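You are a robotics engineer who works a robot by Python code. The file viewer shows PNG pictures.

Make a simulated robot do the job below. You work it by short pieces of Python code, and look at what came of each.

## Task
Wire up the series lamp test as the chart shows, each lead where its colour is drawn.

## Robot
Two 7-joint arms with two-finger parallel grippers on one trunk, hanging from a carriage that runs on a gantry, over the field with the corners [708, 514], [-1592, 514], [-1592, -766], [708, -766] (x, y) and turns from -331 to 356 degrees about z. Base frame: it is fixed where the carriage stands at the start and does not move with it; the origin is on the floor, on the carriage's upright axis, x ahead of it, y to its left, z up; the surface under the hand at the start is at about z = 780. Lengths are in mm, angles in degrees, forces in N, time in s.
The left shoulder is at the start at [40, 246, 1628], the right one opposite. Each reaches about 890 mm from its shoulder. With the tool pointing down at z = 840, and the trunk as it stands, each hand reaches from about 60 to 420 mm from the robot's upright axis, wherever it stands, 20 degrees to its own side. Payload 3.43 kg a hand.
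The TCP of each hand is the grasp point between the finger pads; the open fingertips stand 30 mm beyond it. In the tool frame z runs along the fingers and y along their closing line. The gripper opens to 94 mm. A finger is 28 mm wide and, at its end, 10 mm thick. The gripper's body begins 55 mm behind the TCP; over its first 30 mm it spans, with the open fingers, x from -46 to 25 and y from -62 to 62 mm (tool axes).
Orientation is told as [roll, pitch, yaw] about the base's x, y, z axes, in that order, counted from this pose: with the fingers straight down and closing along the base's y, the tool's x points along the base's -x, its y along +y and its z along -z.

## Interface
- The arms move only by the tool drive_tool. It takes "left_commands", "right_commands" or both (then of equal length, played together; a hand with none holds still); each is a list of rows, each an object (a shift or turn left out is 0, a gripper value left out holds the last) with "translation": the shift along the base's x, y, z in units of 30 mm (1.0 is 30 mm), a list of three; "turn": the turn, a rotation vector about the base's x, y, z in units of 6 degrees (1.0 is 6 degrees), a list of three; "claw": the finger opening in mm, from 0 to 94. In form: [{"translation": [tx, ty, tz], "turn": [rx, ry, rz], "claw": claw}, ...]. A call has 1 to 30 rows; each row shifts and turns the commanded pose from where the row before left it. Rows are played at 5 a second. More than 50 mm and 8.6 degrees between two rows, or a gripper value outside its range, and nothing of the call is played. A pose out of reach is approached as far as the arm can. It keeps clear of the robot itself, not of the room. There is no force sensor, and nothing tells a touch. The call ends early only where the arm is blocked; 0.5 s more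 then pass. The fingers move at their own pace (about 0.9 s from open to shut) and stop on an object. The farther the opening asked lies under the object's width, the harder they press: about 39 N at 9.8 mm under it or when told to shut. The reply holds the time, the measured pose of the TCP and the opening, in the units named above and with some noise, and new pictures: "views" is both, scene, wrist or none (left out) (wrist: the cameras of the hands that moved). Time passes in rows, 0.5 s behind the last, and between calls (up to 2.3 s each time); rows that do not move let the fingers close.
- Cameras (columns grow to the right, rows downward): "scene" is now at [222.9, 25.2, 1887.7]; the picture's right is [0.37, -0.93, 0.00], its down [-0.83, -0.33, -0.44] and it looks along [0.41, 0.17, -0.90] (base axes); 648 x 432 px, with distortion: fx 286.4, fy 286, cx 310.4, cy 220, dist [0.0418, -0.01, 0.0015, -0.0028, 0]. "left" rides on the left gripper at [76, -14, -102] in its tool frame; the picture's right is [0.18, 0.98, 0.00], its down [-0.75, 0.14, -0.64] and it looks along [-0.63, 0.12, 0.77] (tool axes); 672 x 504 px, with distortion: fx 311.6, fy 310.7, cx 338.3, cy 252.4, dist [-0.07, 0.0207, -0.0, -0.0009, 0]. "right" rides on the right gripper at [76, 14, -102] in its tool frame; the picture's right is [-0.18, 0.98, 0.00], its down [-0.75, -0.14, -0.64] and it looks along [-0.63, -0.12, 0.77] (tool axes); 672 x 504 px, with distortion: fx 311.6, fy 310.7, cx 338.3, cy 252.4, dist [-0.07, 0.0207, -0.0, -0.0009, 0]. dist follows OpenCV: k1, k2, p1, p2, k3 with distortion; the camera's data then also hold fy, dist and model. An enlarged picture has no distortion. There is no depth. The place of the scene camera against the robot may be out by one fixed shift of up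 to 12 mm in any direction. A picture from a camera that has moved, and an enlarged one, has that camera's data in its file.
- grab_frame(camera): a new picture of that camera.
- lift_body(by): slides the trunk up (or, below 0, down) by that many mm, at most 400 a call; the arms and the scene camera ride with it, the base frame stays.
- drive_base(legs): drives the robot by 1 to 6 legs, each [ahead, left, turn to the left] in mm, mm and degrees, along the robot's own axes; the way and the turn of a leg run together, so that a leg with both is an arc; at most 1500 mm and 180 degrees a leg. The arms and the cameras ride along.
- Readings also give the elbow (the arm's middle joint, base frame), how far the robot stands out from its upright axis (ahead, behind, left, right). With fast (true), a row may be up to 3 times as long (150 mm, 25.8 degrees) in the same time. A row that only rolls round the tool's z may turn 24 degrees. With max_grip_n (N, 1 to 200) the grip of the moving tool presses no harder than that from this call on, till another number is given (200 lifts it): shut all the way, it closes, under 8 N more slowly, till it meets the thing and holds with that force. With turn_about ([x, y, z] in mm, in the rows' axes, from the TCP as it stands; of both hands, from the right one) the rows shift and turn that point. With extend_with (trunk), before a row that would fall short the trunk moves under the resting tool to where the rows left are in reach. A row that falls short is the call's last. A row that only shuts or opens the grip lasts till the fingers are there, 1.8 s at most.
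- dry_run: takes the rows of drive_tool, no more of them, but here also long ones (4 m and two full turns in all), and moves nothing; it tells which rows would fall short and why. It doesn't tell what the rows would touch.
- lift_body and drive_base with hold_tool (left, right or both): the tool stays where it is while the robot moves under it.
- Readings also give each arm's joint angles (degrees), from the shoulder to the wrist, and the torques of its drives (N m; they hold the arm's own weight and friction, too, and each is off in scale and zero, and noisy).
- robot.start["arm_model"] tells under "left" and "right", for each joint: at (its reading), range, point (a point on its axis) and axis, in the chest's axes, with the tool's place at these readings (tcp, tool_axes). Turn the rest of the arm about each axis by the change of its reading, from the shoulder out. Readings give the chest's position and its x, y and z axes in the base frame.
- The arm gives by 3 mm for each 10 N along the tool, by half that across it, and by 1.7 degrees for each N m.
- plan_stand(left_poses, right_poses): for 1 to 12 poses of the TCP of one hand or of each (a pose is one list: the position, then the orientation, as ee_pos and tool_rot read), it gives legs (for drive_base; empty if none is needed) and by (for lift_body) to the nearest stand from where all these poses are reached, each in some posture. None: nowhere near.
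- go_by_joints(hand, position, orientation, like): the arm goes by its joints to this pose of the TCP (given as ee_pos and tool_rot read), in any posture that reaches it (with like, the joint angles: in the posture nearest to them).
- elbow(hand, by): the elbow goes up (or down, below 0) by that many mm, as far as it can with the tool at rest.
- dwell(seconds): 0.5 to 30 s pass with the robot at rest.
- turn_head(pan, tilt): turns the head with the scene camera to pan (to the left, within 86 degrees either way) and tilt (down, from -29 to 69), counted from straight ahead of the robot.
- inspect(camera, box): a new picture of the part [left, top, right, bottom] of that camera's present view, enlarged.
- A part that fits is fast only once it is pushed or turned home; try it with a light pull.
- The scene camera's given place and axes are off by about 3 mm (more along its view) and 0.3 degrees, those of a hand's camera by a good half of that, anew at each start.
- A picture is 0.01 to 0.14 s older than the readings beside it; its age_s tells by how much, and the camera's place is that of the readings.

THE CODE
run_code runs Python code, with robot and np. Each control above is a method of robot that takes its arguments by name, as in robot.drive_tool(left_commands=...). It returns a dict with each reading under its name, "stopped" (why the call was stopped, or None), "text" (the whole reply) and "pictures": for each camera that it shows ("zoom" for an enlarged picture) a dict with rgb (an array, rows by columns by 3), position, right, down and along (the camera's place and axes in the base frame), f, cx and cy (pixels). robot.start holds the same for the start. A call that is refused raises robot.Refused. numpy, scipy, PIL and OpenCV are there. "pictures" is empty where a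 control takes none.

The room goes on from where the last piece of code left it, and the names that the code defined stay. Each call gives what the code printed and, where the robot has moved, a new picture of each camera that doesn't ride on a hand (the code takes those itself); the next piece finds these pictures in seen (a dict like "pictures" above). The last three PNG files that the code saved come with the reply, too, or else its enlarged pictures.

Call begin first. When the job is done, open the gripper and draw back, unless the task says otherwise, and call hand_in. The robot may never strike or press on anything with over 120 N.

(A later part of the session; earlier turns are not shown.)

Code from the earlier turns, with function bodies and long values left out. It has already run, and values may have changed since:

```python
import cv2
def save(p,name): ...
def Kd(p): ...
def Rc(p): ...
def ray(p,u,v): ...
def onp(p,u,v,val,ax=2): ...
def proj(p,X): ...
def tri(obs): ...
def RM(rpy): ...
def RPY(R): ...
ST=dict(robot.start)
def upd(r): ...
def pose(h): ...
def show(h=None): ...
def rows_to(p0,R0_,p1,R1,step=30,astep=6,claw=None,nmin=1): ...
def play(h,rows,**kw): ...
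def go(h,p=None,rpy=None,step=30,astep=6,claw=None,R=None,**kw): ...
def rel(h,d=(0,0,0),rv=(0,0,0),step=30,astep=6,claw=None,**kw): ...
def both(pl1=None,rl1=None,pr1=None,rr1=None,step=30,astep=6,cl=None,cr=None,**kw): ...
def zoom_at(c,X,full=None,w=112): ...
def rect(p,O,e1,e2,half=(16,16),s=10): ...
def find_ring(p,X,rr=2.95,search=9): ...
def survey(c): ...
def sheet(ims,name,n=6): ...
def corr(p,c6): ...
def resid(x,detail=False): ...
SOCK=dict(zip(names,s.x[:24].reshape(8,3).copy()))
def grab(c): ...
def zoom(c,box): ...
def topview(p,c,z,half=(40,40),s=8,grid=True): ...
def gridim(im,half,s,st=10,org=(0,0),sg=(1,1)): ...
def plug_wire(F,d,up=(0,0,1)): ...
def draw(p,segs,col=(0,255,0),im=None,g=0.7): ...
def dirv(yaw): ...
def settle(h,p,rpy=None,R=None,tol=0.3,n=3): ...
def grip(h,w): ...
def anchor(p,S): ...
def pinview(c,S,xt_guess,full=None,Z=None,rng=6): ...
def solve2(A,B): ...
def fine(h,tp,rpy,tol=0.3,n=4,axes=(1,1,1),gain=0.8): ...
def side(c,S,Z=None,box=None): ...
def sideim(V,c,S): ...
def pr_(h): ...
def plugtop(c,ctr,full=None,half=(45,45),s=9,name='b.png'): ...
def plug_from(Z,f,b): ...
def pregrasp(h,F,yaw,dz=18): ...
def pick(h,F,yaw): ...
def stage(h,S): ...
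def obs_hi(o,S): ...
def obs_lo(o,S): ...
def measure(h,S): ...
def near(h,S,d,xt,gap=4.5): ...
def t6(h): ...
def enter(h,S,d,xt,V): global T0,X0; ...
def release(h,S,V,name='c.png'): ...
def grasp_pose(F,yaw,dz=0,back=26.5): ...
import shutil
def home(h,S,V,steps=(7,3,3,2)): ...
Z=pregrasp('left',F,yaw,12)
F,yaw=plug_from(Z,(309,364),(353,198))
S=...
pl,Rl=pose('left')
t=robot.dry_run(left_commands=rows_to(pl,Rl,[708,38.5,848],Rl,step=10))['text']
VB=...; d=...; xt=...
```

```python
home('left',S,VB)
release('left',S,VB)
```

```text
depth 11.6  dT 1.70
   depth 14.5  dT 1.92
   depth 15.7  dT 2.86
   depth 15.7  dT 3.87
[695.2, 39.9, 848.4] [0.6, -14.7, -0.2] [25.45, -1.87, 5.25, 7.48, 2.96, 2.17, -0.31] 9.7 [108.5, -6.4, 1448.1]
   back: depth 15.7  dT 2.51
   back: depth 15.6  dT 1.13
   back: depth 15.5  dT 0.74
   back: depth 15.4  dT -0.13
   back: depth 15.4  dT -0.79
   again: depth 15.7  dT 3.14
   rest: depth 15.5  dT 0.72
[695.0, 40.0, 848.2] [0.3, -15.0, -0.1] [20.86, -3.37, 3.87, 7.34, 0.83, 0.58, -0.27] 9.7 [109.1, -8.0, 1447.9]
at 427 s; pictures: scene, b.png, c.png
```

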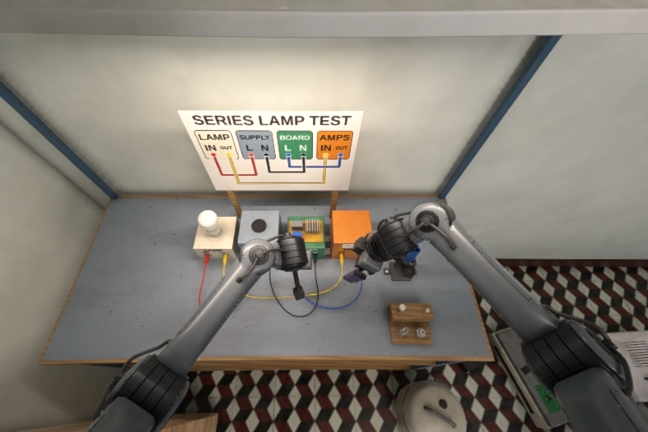

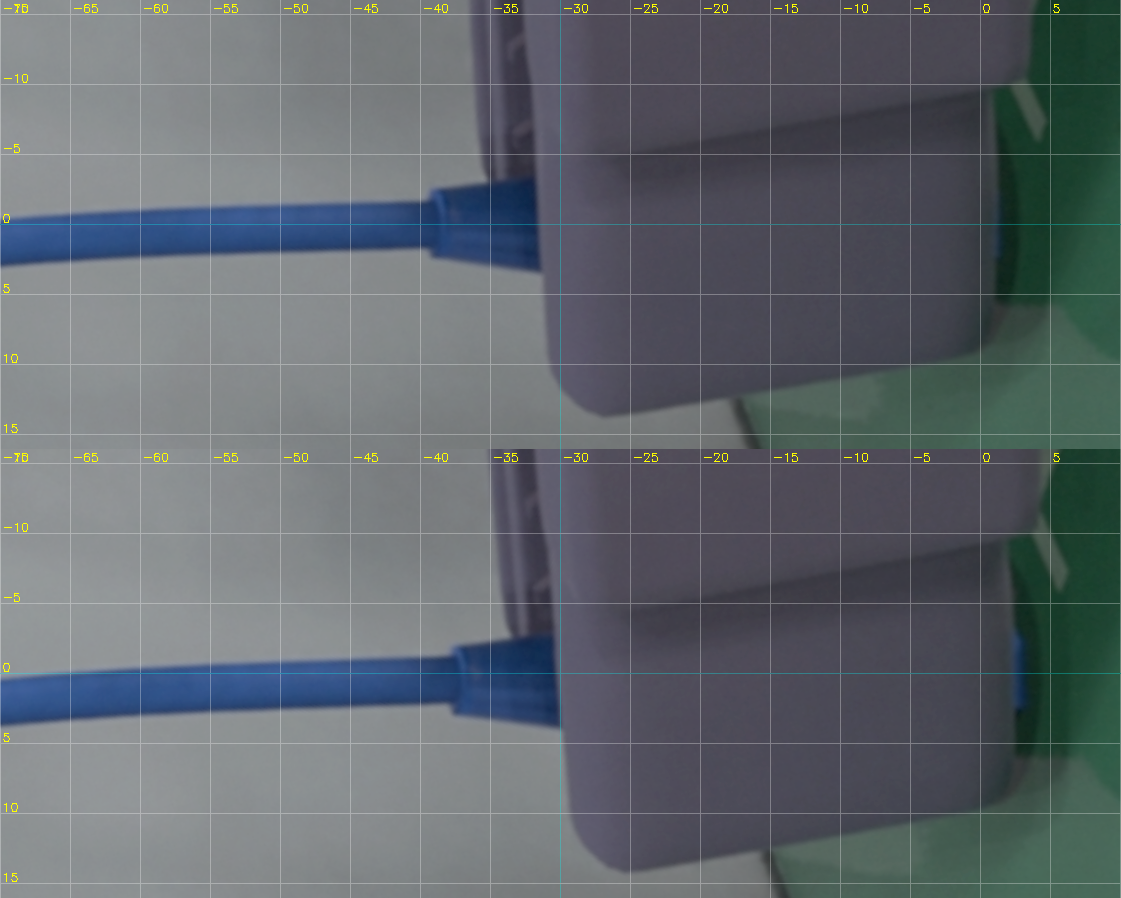

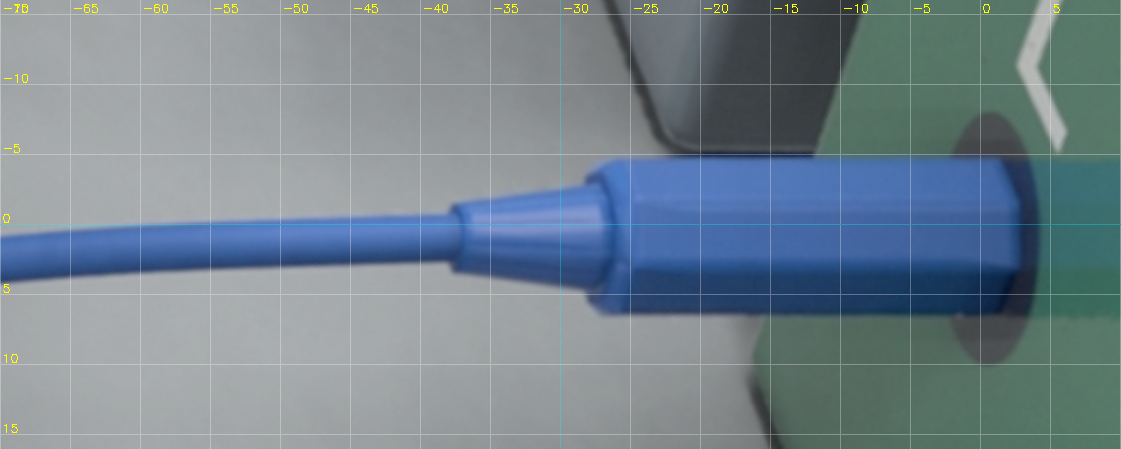

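```python
both([630,200,1000],[0,0,0],[630,-110,1000],[0,0,0],cl=94,cr=94)
upd(robot.dwell(seconds=3)); show()
ims=[]
fl,fr=grab('left'),grab('right')
for k,Sx in SOCK.items():
    c='left' if Sx[1]>100 else 'right'
    Z=zoom_at(c,Sx-[15,0,0],fl if c=='left' else fr,112)
    im=rect(Z,Sx-[15,0,0],[0,-1,0],[-1,0,0],(22,36),7).copy()
    cv2.putText(im,k,(5,20),0,0.7,(255,255,255),2); ims.append(im)
sheet(ims,'a.png',4)
both([470,330,1030],[0,-10,0],[470,-300,1030],[0,-10,0]); show()
upd(robot.turn_head(pan=8,tilt=60))
save(zoom('scene',[190,95,470,365]),'b.png')
```

```text
left [630.0, 199.0, 998.1] [-0.2, -0.2, 0.2] open 94.0 q [22.0, -11.0, 18.2, 81.1, -60.9, -108.7, 46.3] elbow [302.2, 183.9, 1148.6]
right [630.5, -108.3, 1000.1] [-0.3, 0.2, -0.1] open 93.5 q [68.4, 17.5, -87.7, 69.3, -78.7, -17.6, 139.8] elbow [459.9, -325.3, 1324.9]
left [585.8, 237.4, 1008.9] [-0.1, -2.5, 0.0] open 94.0 q [10.4, -9.8, 15.8, 98.6, -40.4, -107.8, 24.5] elbow [242.3, 189.6, 1124.3]
right [575.6, -172.7, 1008.1] [0.1, -3.2, -0.1] open 93.5 q [71.0, 33.7, -94.3, 93.8, -74.0, -19.1, 148.1] elbow [431.9, -417.9, 1347.1]
at 436 s; pictures: scene, a.png, b.png
```

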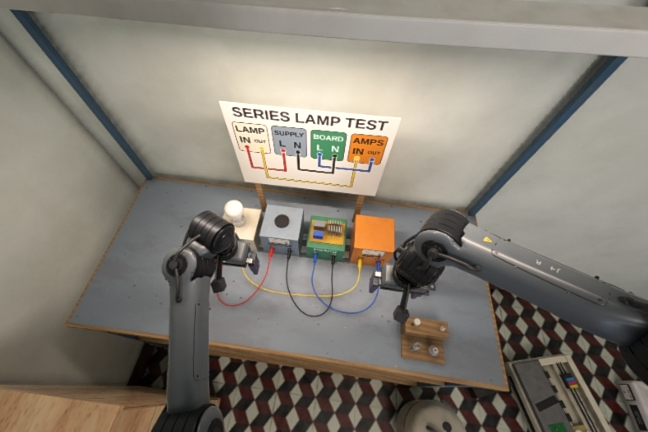

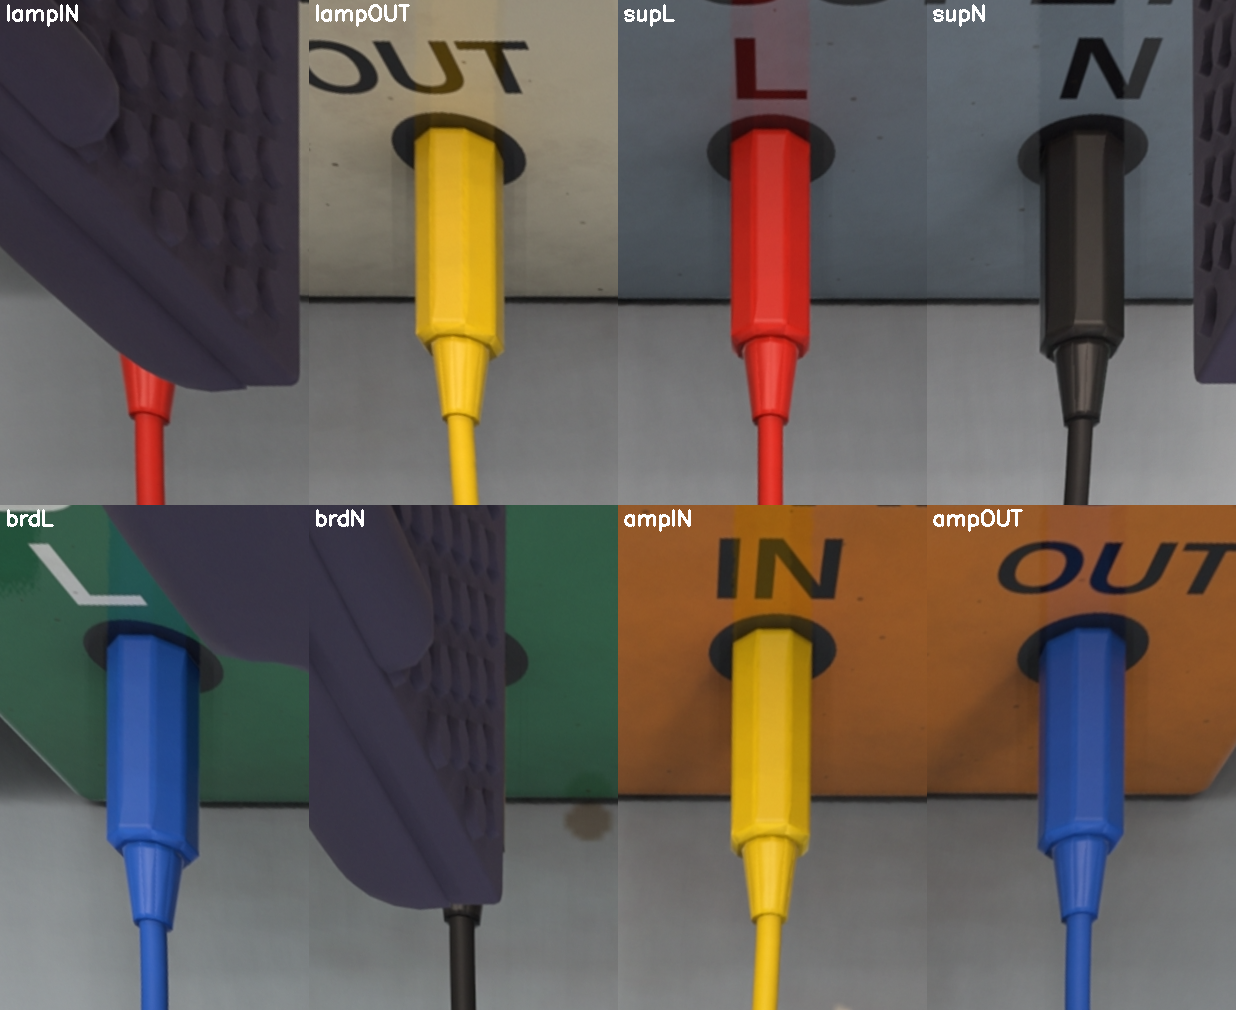

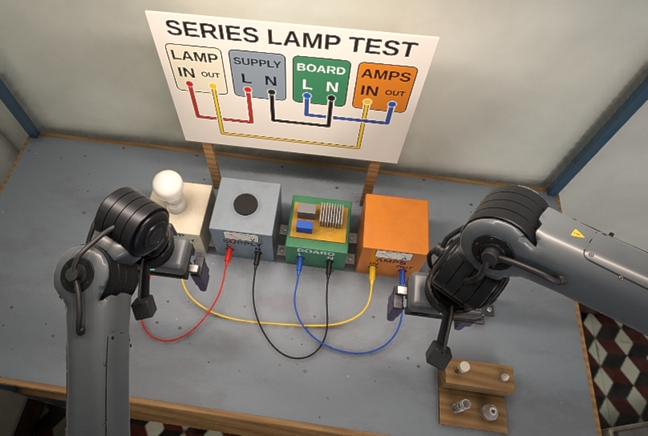

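```python
ims=[]
fl,fr=grab('left'),grab('right')
for k,c in (('lampIN','left'),('lampIN','right'),('brdN','left'),('brdN','right')):
    Sx=SOCK[k]; f=fl if c=='left' else fr
    u,v=proj(f,Sx)[0]
    if not(0<u<672 and 0<v<504): continue
    Z=zoom_at(c,Sx-[15,0,0],f,112)
    im=rect(Z,Sx-[15,0,0],[0,-1,0],[-1,0,0],(22,36),7).copy()
    cv2.putText(im,k+' '+c,(5,20),0,0.7,(255,255,255),2); ims.append(im)
sheet(ims,'a.png',4)
upd(robot.lift_body(by=100)); upd(robot.drive_base(legs=[[-130,60,0]])); show()
upd(robot.turn_head(pan=0,tilt=55))
sc=grab('scene'); u,v=proj(sc,[700,60,860])[0]
save(zoom('scene',[u-120,v-100,u+120,v+90]),'b.png')
```

```text
STOPPED: the arm was blocked (arm near the robot's body); the commanded pose is now the measured one
left [457.9, 295.6, 1022.2] [-0.1, -2.5, 0.1] open 94.0 q [10.2, -9.4, 15.1, 98.6, -39.2, -107.4, 23.9] elbow [113.2, 251.4, 1140.0]
right [449.8, -114.4, 1021.3] [0.1, -2.9, -0.1] open 93.5 q [71.6, 33.5, -95.3, 93.5, -73.5, -18.7, 148.2] elbow [308.6, -354.9, 1366.7]
at 439 s; pictures: scene, a.png, b.png
```

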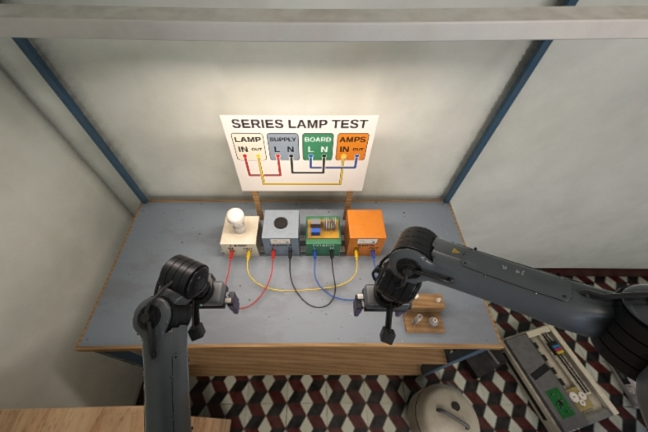

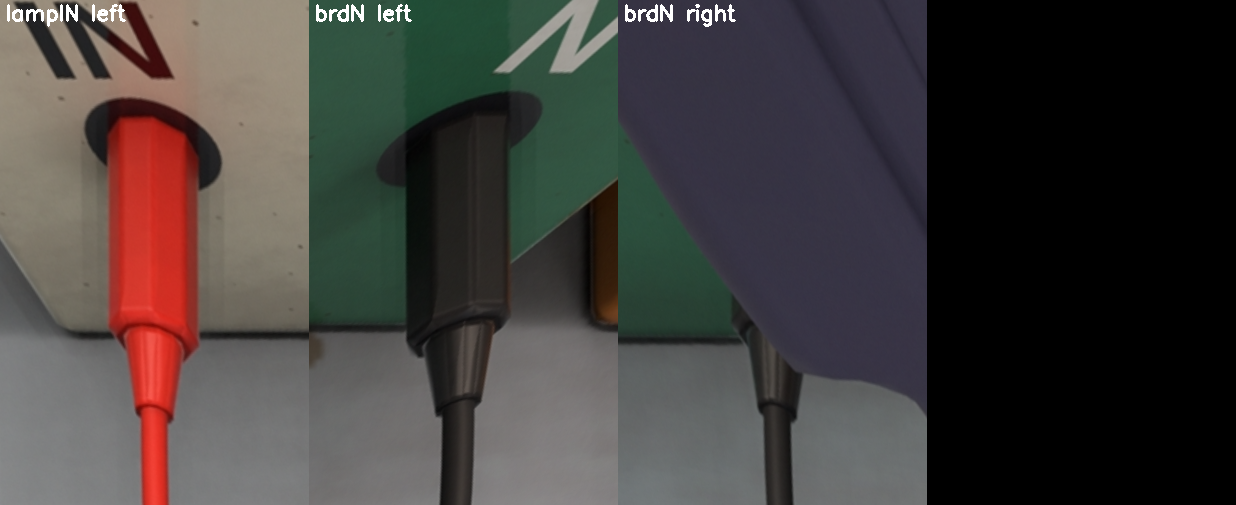

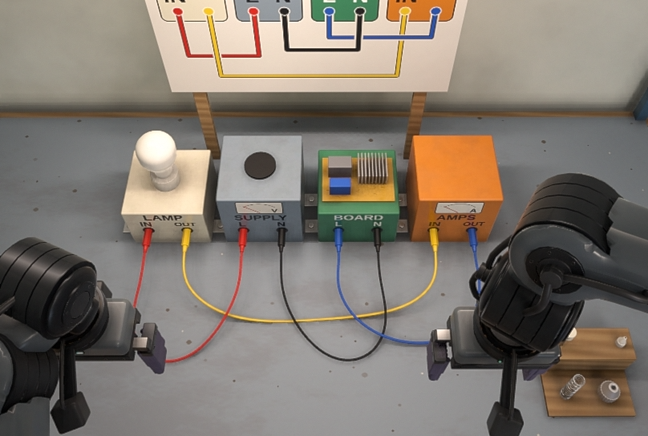

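```python
pr_('left');pr_('right');print(ST['robot x, y, heading'])
pl,Rl=pose('left')
rows=rows_to(pl,Rl,pl+[20,70,0],RM([0,-20,0]),step=15,astep=4)
t=robot.dry_run(left_commands=rows)['text']; print(t)
if 'every row' in t: r=play('left',rows); print(r['text'])
upd(robot.dwell(seconds=2))
sc=grab('scene'); u,v=proj(sc,[700,60,860])[0]
save(zoom('scene',[u-120,v-100,u+120,v+90]),'b.png')
```

```text
[456.8, 296.0, 1021.1] [-0.1, -2.4, 0.1] [13.22, -0.44, -1.89, 8.25, -0.09, 0.24, -0.17] 94.0 [-17.6, 52.4, 1462.4]
[448.5, -112.5, 1021.4] [0.1, -2.9, -0.1] [18.41, 0.82, 8.72, 3.87, 0.06, 0.4, 0.18] 93.5 [-17.6, 52.4, 1462.4]
[-16.1, 52.9, -0.0]
every row is in reach
t: 440.8
left_ee_pos: [478.0, 366.0, 1021.2]
left_tool_rot: [-0.2, -20.1, 0.0]
left_opening: 94.0
left_joint angles: [5.3, -4.1, 21.8, 103.1, -41.8, -87.1, 19.6]
left_joint torques: [11.22, 2.11, -0.61, 8.83, 0.09, 0.61, -0.25]
left_elbow: [81.8, 286.6, 1125.1]
right_ee_pos: [448.5, -112.7, 1021.4]
right_tool_rot: [0.2, -2.9, -0.1]
right_opening: 93.5
right_joint angles: [71.6, 33.6, -95.3, 93.6, -73.4, -18.7, 148.2]
right_joint torques: [18.63, 0.45, 8.73, 4.0, 0.01, 0.34, 0.21]
right_elbow: [305.8, -354.5, 1366.2]
left joints allow a turn about the tool's z of: [230.0, -260.0]
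trunk travel left (down, up): [-615.0, 166.0]
robot x, y, heading: [-16.0, 52.9, -0.0]
stands out: [536.0, 94.0, 389.0, 480.0]
chest position: [-17.6, 52.3, 1462.4]
chest axes: [[1.0, -0.0001, 0.0], [0.0001, 1.0, -0.0001], [0.0, 0.0001, 1.0]]
head pan, tilt: [0.1, 54.9]
at 443 s; pictures: scene, b.png
```

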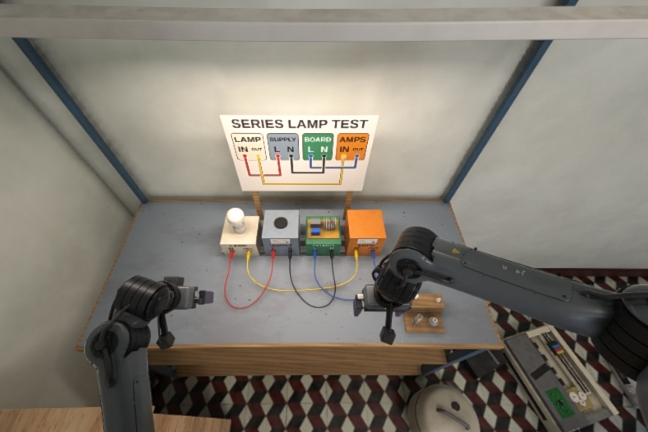

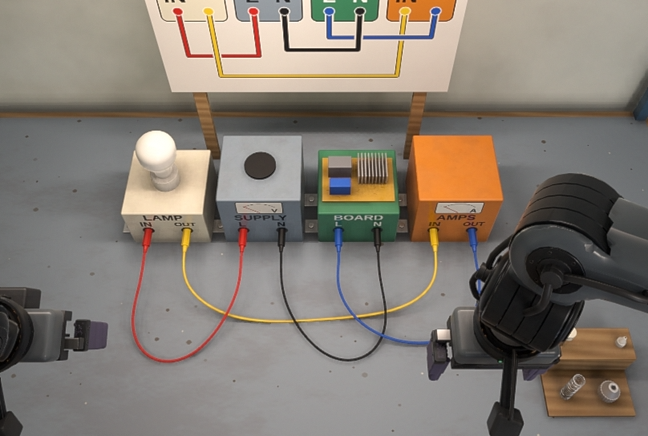

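Request:
hand_in()

```text
Handed in.
```

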